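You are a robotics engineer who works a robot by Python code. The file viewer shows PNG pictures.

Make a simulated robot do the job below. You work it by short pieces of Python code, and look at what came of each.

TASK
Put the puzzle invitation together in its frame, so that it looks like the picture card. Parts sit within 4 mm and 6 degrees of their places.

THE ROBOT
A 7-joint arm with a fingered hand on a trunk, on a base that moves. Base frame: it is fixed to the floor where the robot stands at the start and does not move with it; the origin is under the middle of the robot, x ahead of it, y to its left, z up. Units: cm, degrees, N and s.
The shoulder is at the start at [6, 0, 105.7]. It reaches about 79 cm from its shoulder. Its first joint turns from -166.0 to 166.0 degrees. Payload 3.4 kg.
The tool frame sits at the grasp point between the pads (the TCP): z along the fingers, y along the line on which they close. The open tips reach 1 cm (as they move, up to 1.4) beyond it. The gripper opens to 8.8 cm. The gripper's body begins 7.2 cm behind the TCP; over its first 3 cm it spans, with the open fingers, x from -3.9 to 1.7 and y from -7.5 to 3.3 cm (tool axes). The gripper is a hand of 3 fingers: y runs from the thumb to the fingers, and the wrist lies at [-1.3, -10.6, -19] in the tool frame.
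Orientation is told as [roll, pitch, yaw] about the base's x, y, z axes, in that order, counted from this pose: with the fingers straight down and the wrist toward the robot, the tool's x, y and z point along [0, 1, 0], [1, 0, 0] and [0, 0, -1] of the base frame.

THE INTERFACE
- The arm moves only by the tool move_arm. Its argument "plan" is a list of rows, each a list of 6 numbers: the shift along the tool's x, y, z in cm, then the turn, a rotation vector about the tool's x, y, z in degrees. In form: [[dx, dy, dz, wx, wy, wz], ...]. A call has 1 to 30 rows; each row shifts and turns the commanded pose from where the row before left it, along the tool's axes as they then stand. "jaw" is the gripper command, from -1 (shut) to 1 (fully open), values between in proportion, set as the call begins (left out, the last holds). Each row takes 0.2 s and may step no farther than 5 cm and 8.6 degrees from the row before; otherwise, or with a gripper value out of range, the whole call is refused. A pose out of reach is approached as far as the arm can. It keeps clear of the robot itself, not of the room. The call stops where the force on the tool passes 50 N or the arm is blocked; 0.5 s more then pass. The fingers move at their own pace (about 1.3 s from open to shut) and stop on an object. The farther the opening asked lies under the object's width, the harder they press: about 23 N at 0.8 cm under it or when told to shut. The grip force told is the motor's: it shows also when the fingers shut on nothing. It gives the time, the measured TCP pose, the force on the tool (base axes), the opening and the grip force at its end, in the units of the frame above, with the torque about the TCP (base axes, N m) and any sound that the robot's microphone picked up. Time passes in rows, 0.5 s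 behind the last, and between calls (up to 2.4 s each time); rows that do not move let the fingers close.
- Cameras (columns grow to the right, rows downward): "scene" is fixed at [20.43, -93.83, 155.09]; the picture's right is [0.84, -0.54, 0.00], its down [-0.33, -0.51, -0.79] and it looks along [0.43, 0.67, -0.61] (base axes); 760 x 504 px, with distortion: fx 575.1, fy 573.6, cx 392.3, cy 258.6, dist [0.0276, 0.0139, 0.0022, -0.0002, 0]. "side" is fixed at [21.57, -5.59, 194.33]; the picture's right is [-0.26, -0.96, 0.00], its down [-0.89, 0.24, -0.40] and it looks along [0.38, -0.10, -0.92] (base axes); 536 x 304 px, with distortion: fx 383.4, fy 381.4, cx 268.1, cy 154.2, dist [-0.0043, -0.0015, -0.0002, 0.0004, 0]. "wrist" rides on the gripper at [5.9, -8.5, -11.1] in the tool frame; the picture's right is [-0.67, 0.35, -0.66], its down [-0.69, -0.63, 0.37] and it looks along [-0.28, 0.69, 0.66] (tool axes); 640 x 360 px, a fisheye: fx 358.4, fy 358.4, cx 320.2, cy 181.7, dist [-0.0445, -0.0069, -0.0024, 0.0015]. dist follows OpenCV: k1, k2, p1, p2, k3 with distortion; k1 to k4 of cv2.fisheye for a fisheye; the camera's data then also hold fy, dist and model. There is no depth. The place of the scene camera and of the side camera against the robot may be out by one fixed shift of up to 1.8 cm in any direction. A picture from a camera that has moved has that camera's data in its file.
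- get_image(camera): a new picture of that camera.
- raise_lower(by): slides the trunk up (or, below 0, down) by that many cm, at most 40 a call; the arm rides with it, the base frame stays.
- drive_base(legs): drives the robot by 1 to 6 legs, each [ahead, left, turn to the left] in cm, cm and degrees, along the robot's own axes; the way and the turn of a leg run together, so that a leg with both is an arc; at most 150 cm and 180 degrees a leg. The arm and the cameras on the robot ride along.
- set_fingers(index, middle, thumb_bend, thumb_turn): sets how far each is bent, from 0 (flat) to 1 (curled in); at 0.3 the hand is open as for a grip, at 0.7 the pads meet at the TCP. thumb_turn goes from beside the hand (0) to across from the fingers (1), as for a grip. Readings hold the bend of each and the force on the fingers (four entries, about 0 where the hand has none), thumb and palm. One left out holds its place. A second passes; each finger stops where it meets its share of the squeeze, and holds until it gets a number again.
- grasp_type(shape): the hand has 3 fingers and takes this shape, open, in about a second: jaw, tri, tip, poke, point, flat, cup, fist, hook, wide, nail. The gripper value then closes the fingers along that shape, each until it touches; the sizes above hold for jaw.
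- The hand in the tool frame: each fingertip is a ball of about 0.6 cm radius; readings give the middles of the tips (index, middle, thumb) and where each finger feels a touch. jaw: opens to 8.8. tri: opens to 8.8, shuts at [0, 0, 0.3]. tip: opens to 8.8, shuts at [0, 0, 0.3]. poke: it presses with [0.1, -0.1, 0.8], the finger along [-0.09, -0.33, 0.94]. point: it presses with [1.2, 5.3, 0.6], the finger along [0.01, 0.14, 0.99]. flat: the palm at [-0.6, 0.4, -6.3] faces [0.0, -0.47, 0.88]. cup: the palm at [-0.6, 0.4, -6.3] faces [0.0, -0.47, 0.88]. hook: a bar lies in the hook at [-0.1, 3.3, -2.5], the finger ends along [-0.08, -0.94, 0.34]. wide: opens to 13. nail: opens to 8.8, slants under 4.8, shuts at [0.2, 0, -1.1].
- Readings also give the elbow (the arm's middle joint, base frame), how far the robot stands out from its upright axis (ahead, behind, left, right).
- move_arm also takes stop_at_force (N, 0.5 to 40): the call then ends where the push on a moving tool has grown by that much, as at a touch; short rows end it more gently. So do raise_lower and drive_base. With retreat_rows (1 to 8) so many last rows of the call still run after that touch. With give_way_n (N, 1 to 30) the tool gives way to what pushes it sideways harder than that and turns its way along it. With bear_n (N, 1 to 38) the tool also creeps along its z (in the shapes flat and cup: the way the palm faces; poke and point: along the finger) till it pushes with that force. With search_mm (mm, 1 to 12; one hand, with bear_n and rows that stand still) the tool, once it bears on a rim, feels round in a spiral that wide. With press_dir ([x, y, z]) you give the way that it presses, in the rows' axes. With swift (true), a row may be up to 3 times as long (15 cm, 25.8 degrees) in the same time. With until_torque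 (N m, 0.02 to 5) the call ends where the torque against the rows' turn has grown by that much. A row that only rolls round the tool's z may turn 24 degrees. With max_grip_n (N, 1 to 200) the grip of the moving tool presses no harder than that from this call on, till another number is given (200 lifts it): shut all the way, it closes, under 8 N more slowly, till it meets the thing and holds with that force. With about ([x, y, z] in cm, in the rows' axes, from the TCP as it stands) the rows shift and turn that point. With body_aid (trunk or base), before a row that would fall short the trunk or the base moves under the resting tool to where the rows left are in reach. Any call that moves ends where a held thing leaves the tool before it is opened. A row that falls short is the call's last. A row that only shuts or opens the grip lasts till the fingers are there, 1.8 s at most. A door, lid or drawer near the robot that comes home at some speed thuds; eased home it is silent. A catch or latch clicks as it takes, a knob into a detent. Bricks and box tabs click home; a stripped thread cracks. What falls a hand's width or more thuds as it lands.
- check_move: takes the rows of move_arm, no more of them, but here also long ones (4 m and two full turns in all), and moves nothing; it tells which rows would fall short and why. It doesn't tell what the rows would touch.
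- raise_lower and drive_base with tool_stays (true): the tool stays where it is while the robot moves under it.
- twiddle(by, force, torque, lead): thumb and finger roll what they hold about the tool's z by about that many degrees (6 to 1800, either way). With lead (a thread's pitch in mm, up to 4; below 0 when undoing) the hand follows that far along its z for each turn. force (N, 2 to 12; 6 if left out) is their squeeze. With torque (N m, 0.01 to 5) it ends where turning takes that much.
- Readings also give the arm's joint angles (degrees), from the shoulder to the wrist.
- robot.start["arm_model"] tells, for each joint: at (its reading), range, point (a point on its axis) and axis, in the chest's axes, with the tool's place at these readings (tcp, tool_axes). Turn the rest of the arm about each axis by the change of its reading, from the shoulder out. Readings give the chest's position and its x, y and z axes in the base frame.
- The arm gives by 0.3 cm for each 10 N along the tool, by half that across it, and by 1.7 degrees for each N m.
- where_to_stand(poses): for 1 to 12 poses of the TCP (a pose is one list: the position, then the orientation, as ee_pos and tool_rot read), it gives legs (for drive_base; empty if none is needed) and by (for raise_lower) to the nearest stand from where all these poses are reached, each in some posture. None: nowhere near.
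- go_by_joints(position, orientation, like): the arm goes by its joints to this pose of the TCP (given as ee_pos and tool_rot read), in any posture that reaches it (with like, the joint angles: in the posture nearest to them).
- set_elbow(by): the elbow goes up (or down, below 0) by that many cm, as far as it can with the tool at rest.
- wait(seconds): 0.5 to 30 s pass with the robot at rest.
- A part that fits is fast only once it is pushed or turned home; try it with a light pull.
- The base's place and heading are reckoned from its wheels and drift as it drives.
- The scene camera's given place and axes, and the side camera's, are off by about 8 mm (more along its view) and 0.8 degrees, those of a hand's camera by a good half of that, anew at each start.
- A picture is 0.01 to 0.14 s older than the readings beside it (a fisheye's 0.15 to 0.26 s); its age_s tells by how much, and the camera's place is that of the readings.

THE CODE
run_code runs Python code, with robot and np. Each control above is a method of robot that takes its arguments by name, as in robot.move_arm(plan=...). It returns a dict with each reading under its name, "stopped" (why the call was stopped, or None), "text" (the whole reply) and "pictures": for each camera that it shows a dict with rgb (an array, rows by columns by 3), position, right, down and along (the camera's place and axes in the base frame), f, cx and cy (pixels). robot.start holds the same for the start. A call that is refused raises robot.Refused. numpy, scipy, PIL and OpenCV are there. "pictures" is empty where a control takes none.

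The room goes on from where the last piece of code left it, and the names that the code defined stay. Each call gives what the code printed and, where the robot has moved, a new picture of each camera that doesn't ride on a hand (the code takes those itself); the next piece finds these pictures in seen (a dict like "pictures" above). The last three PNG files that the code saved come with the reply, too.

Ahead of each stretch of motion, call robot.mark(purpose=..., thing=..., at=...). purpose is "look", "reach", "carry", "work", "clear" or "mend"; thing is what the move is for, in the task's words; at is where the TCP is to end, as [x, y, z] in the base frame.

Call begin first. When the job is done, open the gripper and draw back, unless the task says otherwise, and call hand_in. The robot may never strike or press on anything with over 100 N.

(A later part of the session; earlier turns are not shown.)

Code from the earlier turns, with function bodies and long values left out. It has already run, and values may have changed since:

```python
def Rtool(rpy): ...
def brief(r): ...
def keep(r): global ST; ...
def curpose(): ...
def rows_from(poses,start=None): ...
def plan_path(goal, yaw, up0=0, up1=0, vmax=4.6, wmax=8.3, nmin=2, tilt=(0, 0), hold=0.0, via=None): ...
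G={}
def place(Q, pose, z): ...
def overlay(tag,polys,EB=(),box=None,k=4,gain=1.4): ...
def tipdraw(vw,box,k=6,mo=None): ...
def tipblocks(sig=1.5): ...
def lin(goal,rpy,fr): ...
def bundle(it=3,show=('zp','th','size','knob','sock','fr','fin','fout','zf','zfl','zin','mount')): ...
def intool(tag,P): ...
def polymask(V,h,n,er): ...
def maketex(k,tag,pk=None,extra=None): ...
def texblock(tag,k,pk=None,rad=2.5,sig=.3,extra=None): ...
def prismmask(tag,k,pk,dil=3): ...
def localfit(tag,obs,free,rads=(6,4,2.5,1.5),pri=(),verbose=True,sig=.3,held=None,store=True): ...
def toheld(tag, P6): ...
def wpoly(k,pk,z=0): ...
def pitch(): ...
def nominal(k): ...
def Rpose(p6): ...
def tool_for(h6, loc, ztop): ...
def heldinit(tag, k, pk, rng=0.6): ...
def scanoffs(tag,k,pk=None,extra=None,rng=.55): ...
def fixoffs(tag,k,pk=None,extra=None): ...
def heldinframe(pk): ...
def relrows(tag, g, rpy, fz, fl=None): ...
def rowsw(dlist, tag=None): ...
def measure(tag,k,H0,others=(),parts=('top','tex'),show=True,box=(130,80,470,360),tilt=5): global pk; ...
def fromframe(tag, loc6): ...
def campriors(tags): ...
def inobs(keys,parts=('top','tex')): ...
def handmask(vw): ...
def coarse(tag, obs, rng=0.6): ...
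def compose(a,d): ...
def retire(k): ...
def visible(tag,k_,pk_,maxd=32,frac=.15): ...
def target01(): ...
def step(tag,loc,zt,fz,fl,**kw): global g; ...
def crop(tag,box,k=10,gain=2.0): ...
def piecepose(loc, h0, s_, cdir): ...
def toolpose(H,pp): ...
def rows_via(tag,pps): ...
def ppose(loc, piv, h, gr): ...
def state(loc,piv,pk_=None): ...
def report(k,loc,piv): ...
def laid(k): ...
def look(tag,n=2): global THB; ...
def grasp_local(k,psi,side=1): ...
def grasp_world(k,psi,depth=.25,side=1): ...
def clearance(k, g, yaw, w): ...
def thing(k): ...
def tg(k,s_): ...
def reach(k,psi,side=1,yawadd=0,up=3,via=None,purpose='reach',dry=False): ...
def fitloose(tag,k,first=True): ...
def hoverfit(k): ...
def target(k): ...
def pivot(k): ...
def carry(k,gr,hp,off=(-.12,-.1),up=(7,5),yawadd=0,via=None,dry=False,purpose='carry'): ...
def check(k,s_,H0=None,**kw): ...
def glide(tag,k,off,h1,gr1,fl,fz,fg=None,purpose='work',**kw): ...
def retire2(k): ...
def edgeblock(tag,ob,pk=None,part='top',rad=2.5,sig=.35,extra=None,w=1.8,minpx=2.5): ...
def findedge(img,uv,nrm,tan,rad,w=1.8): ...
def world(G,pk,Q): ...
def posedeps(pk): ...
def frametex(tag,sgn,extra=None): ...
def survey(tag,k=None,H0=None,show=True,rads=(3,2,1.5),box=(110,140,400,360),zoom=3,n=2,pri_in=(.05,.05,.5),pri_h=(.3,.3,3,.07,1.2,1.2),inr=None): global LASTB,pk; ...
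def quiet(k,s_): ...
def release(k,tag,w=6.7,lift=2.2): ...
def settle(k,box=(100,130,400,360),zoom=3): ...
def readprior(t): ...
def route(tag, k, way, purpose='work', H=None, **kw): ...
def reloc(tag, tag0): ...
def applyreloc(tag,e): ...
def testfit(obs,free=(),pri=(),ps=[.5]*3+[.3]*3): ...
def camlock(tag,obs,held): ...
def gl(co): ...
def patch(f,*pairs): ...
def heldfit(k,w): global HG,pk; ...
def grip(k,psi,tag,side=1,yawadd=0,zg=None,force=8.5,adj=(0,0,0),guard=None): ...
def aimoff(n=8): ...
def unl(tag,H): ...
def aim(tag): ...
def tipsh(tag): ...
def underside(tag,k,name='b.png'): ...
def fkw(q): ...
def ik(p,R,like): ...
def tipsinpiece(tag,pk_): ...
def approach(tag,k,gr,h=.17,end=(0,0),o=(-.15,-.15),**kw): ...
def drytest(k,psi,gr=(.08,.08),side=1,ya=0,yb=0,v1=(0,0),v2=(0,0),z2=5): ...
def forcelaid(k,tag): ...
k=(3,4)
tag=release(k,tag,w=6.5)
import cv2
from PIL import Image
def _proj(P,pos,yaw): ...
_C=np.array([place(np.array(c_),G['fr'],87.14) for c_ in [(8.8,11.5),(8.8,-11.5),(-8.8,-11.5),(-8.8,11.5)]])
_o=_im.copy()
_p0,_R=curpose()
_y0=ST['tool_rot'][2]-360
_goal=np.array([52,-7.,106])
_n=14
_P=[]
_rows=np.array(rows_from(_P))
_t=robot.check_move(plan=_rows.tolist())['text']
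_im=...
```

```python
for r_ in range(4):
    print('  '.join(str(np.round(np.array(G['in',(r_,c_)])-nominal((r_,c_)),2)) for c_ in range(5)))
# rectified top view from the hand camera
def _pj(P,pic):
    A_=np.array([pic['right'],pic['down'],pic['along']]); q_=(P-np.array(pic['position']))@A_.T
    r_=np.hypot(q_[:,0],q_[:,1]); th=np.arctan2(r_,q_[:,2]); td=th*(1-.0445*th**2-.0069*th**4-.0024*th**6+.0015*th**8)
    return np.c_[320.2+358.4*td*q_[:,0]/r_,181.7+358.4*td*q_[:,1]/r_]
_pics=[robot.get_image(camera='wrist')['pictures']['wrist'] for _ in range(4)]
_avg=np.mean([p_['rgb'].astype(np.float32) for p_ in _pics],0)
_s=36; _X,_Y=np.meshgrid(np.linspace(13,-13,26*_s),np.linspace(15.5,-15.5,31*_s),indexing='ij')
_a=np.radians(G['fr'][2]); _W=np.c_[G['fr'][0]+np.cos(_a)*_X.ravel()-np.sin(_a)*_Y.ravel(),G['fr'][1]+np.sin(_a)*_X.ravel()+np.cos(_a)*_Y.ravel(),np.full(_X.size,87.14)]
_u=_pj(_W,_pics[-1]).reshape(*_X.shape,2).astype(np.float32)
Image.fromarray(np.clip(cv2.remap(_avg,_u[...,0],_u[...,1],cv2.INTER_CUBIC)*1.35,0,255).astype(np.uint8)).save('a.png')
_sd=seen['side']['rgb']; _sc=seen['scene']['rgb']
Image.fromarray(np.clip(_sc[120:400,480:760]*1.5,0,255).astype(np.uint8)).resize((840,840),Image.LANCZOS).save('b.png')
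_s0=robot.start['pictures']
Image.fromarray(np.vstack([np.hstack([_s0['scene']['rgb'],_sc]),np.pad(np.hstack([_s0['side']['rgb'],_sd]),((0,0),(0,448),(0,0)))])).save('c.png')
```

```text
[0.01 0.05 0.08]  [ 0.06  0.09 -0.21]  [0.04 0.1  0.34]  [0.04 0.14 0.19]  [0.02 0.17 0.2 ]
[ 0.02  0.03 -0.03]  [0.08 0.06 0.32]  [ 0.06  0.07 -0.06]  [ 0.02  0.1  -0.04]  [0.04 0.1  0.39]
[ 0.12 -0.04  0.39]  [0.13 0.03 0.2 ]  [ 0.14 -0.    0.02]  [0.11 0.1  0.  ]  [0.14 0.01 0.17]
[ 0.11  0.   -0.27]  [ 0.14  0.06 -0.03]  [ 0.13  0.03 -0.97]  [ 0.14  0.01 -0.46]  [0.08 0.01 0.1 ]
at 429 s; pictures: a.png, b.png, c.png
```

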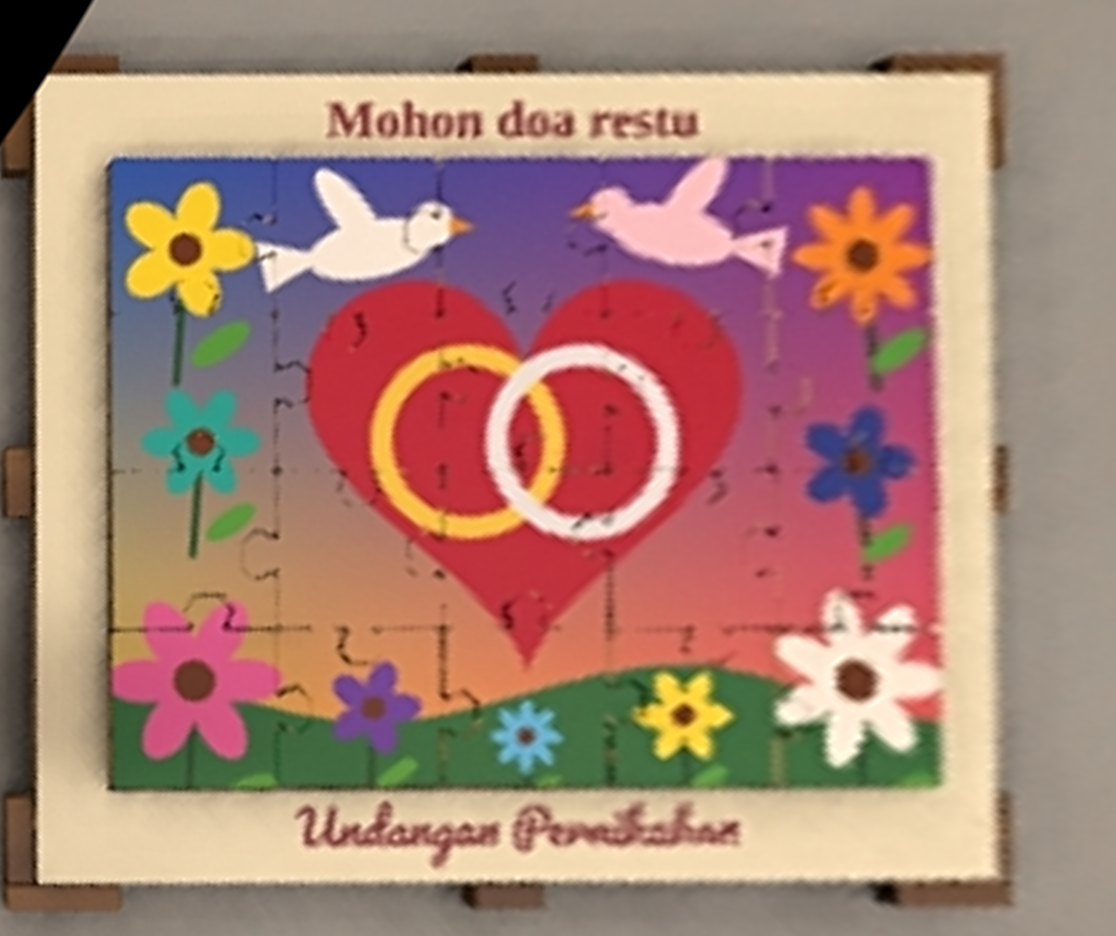

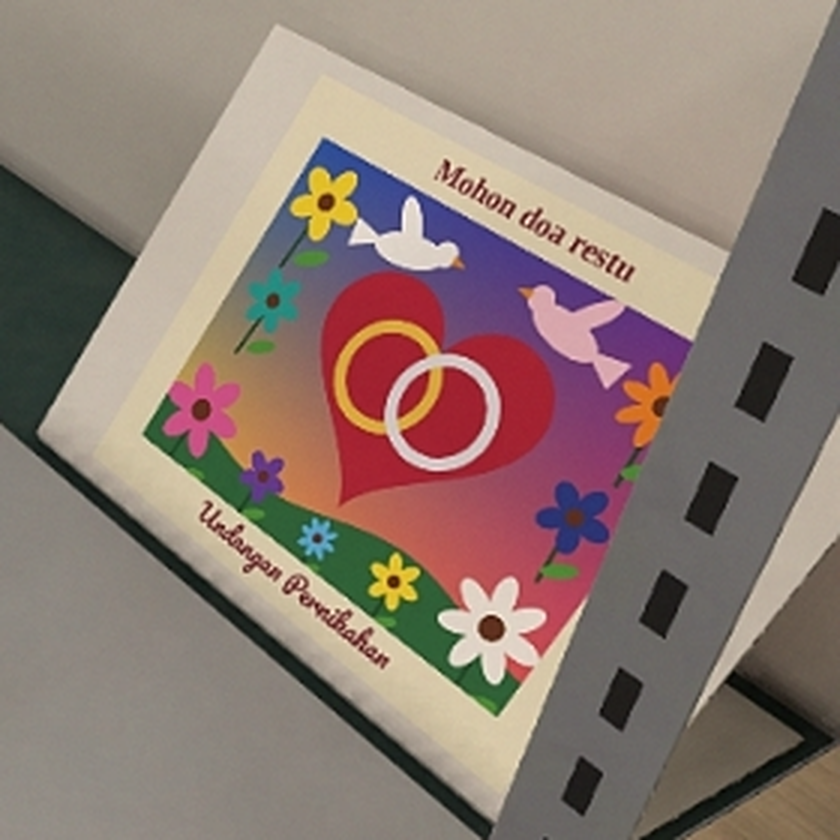

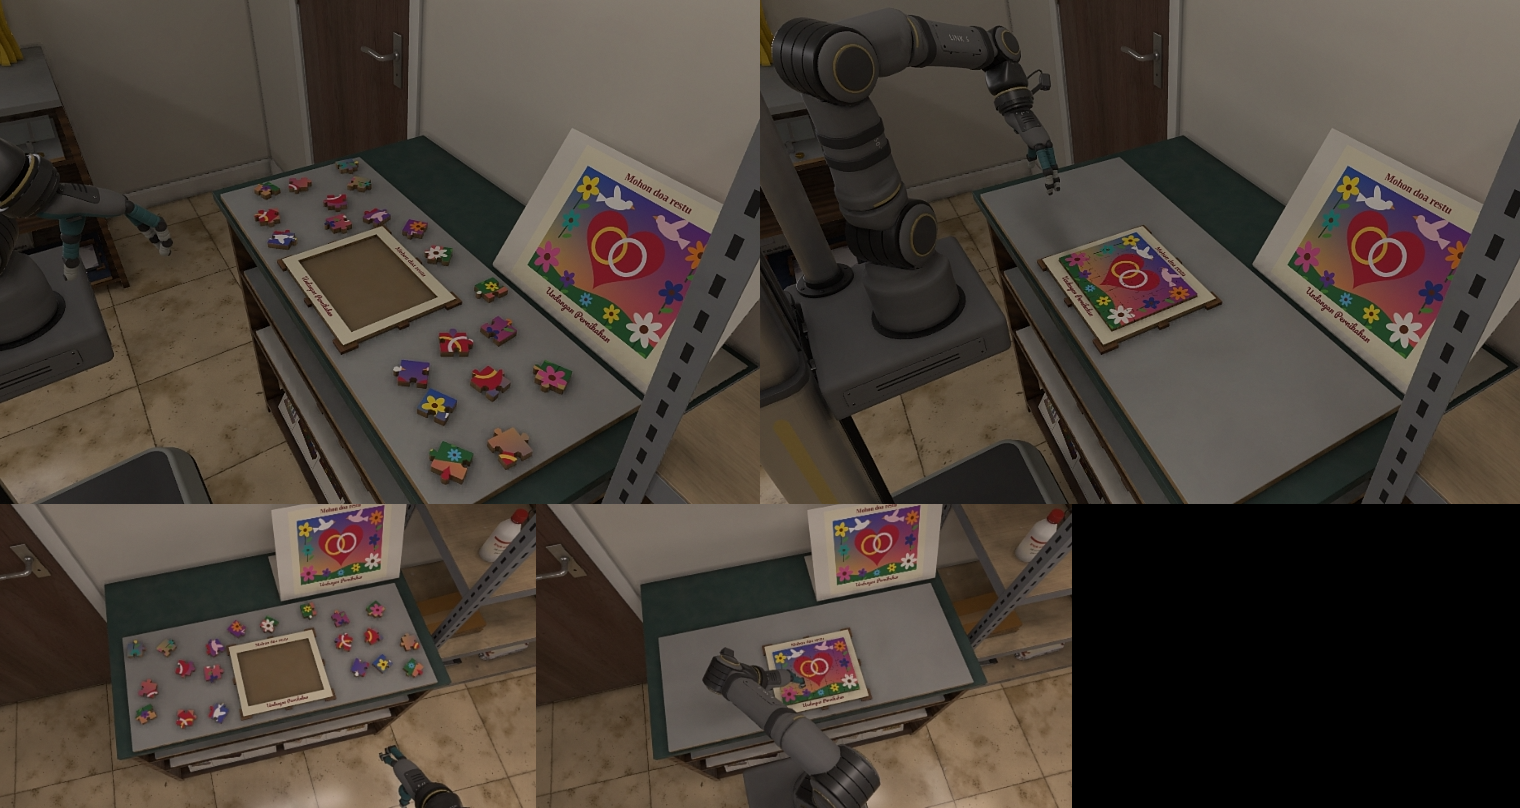

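Request:
hand_in()

```text
Handed in.
```

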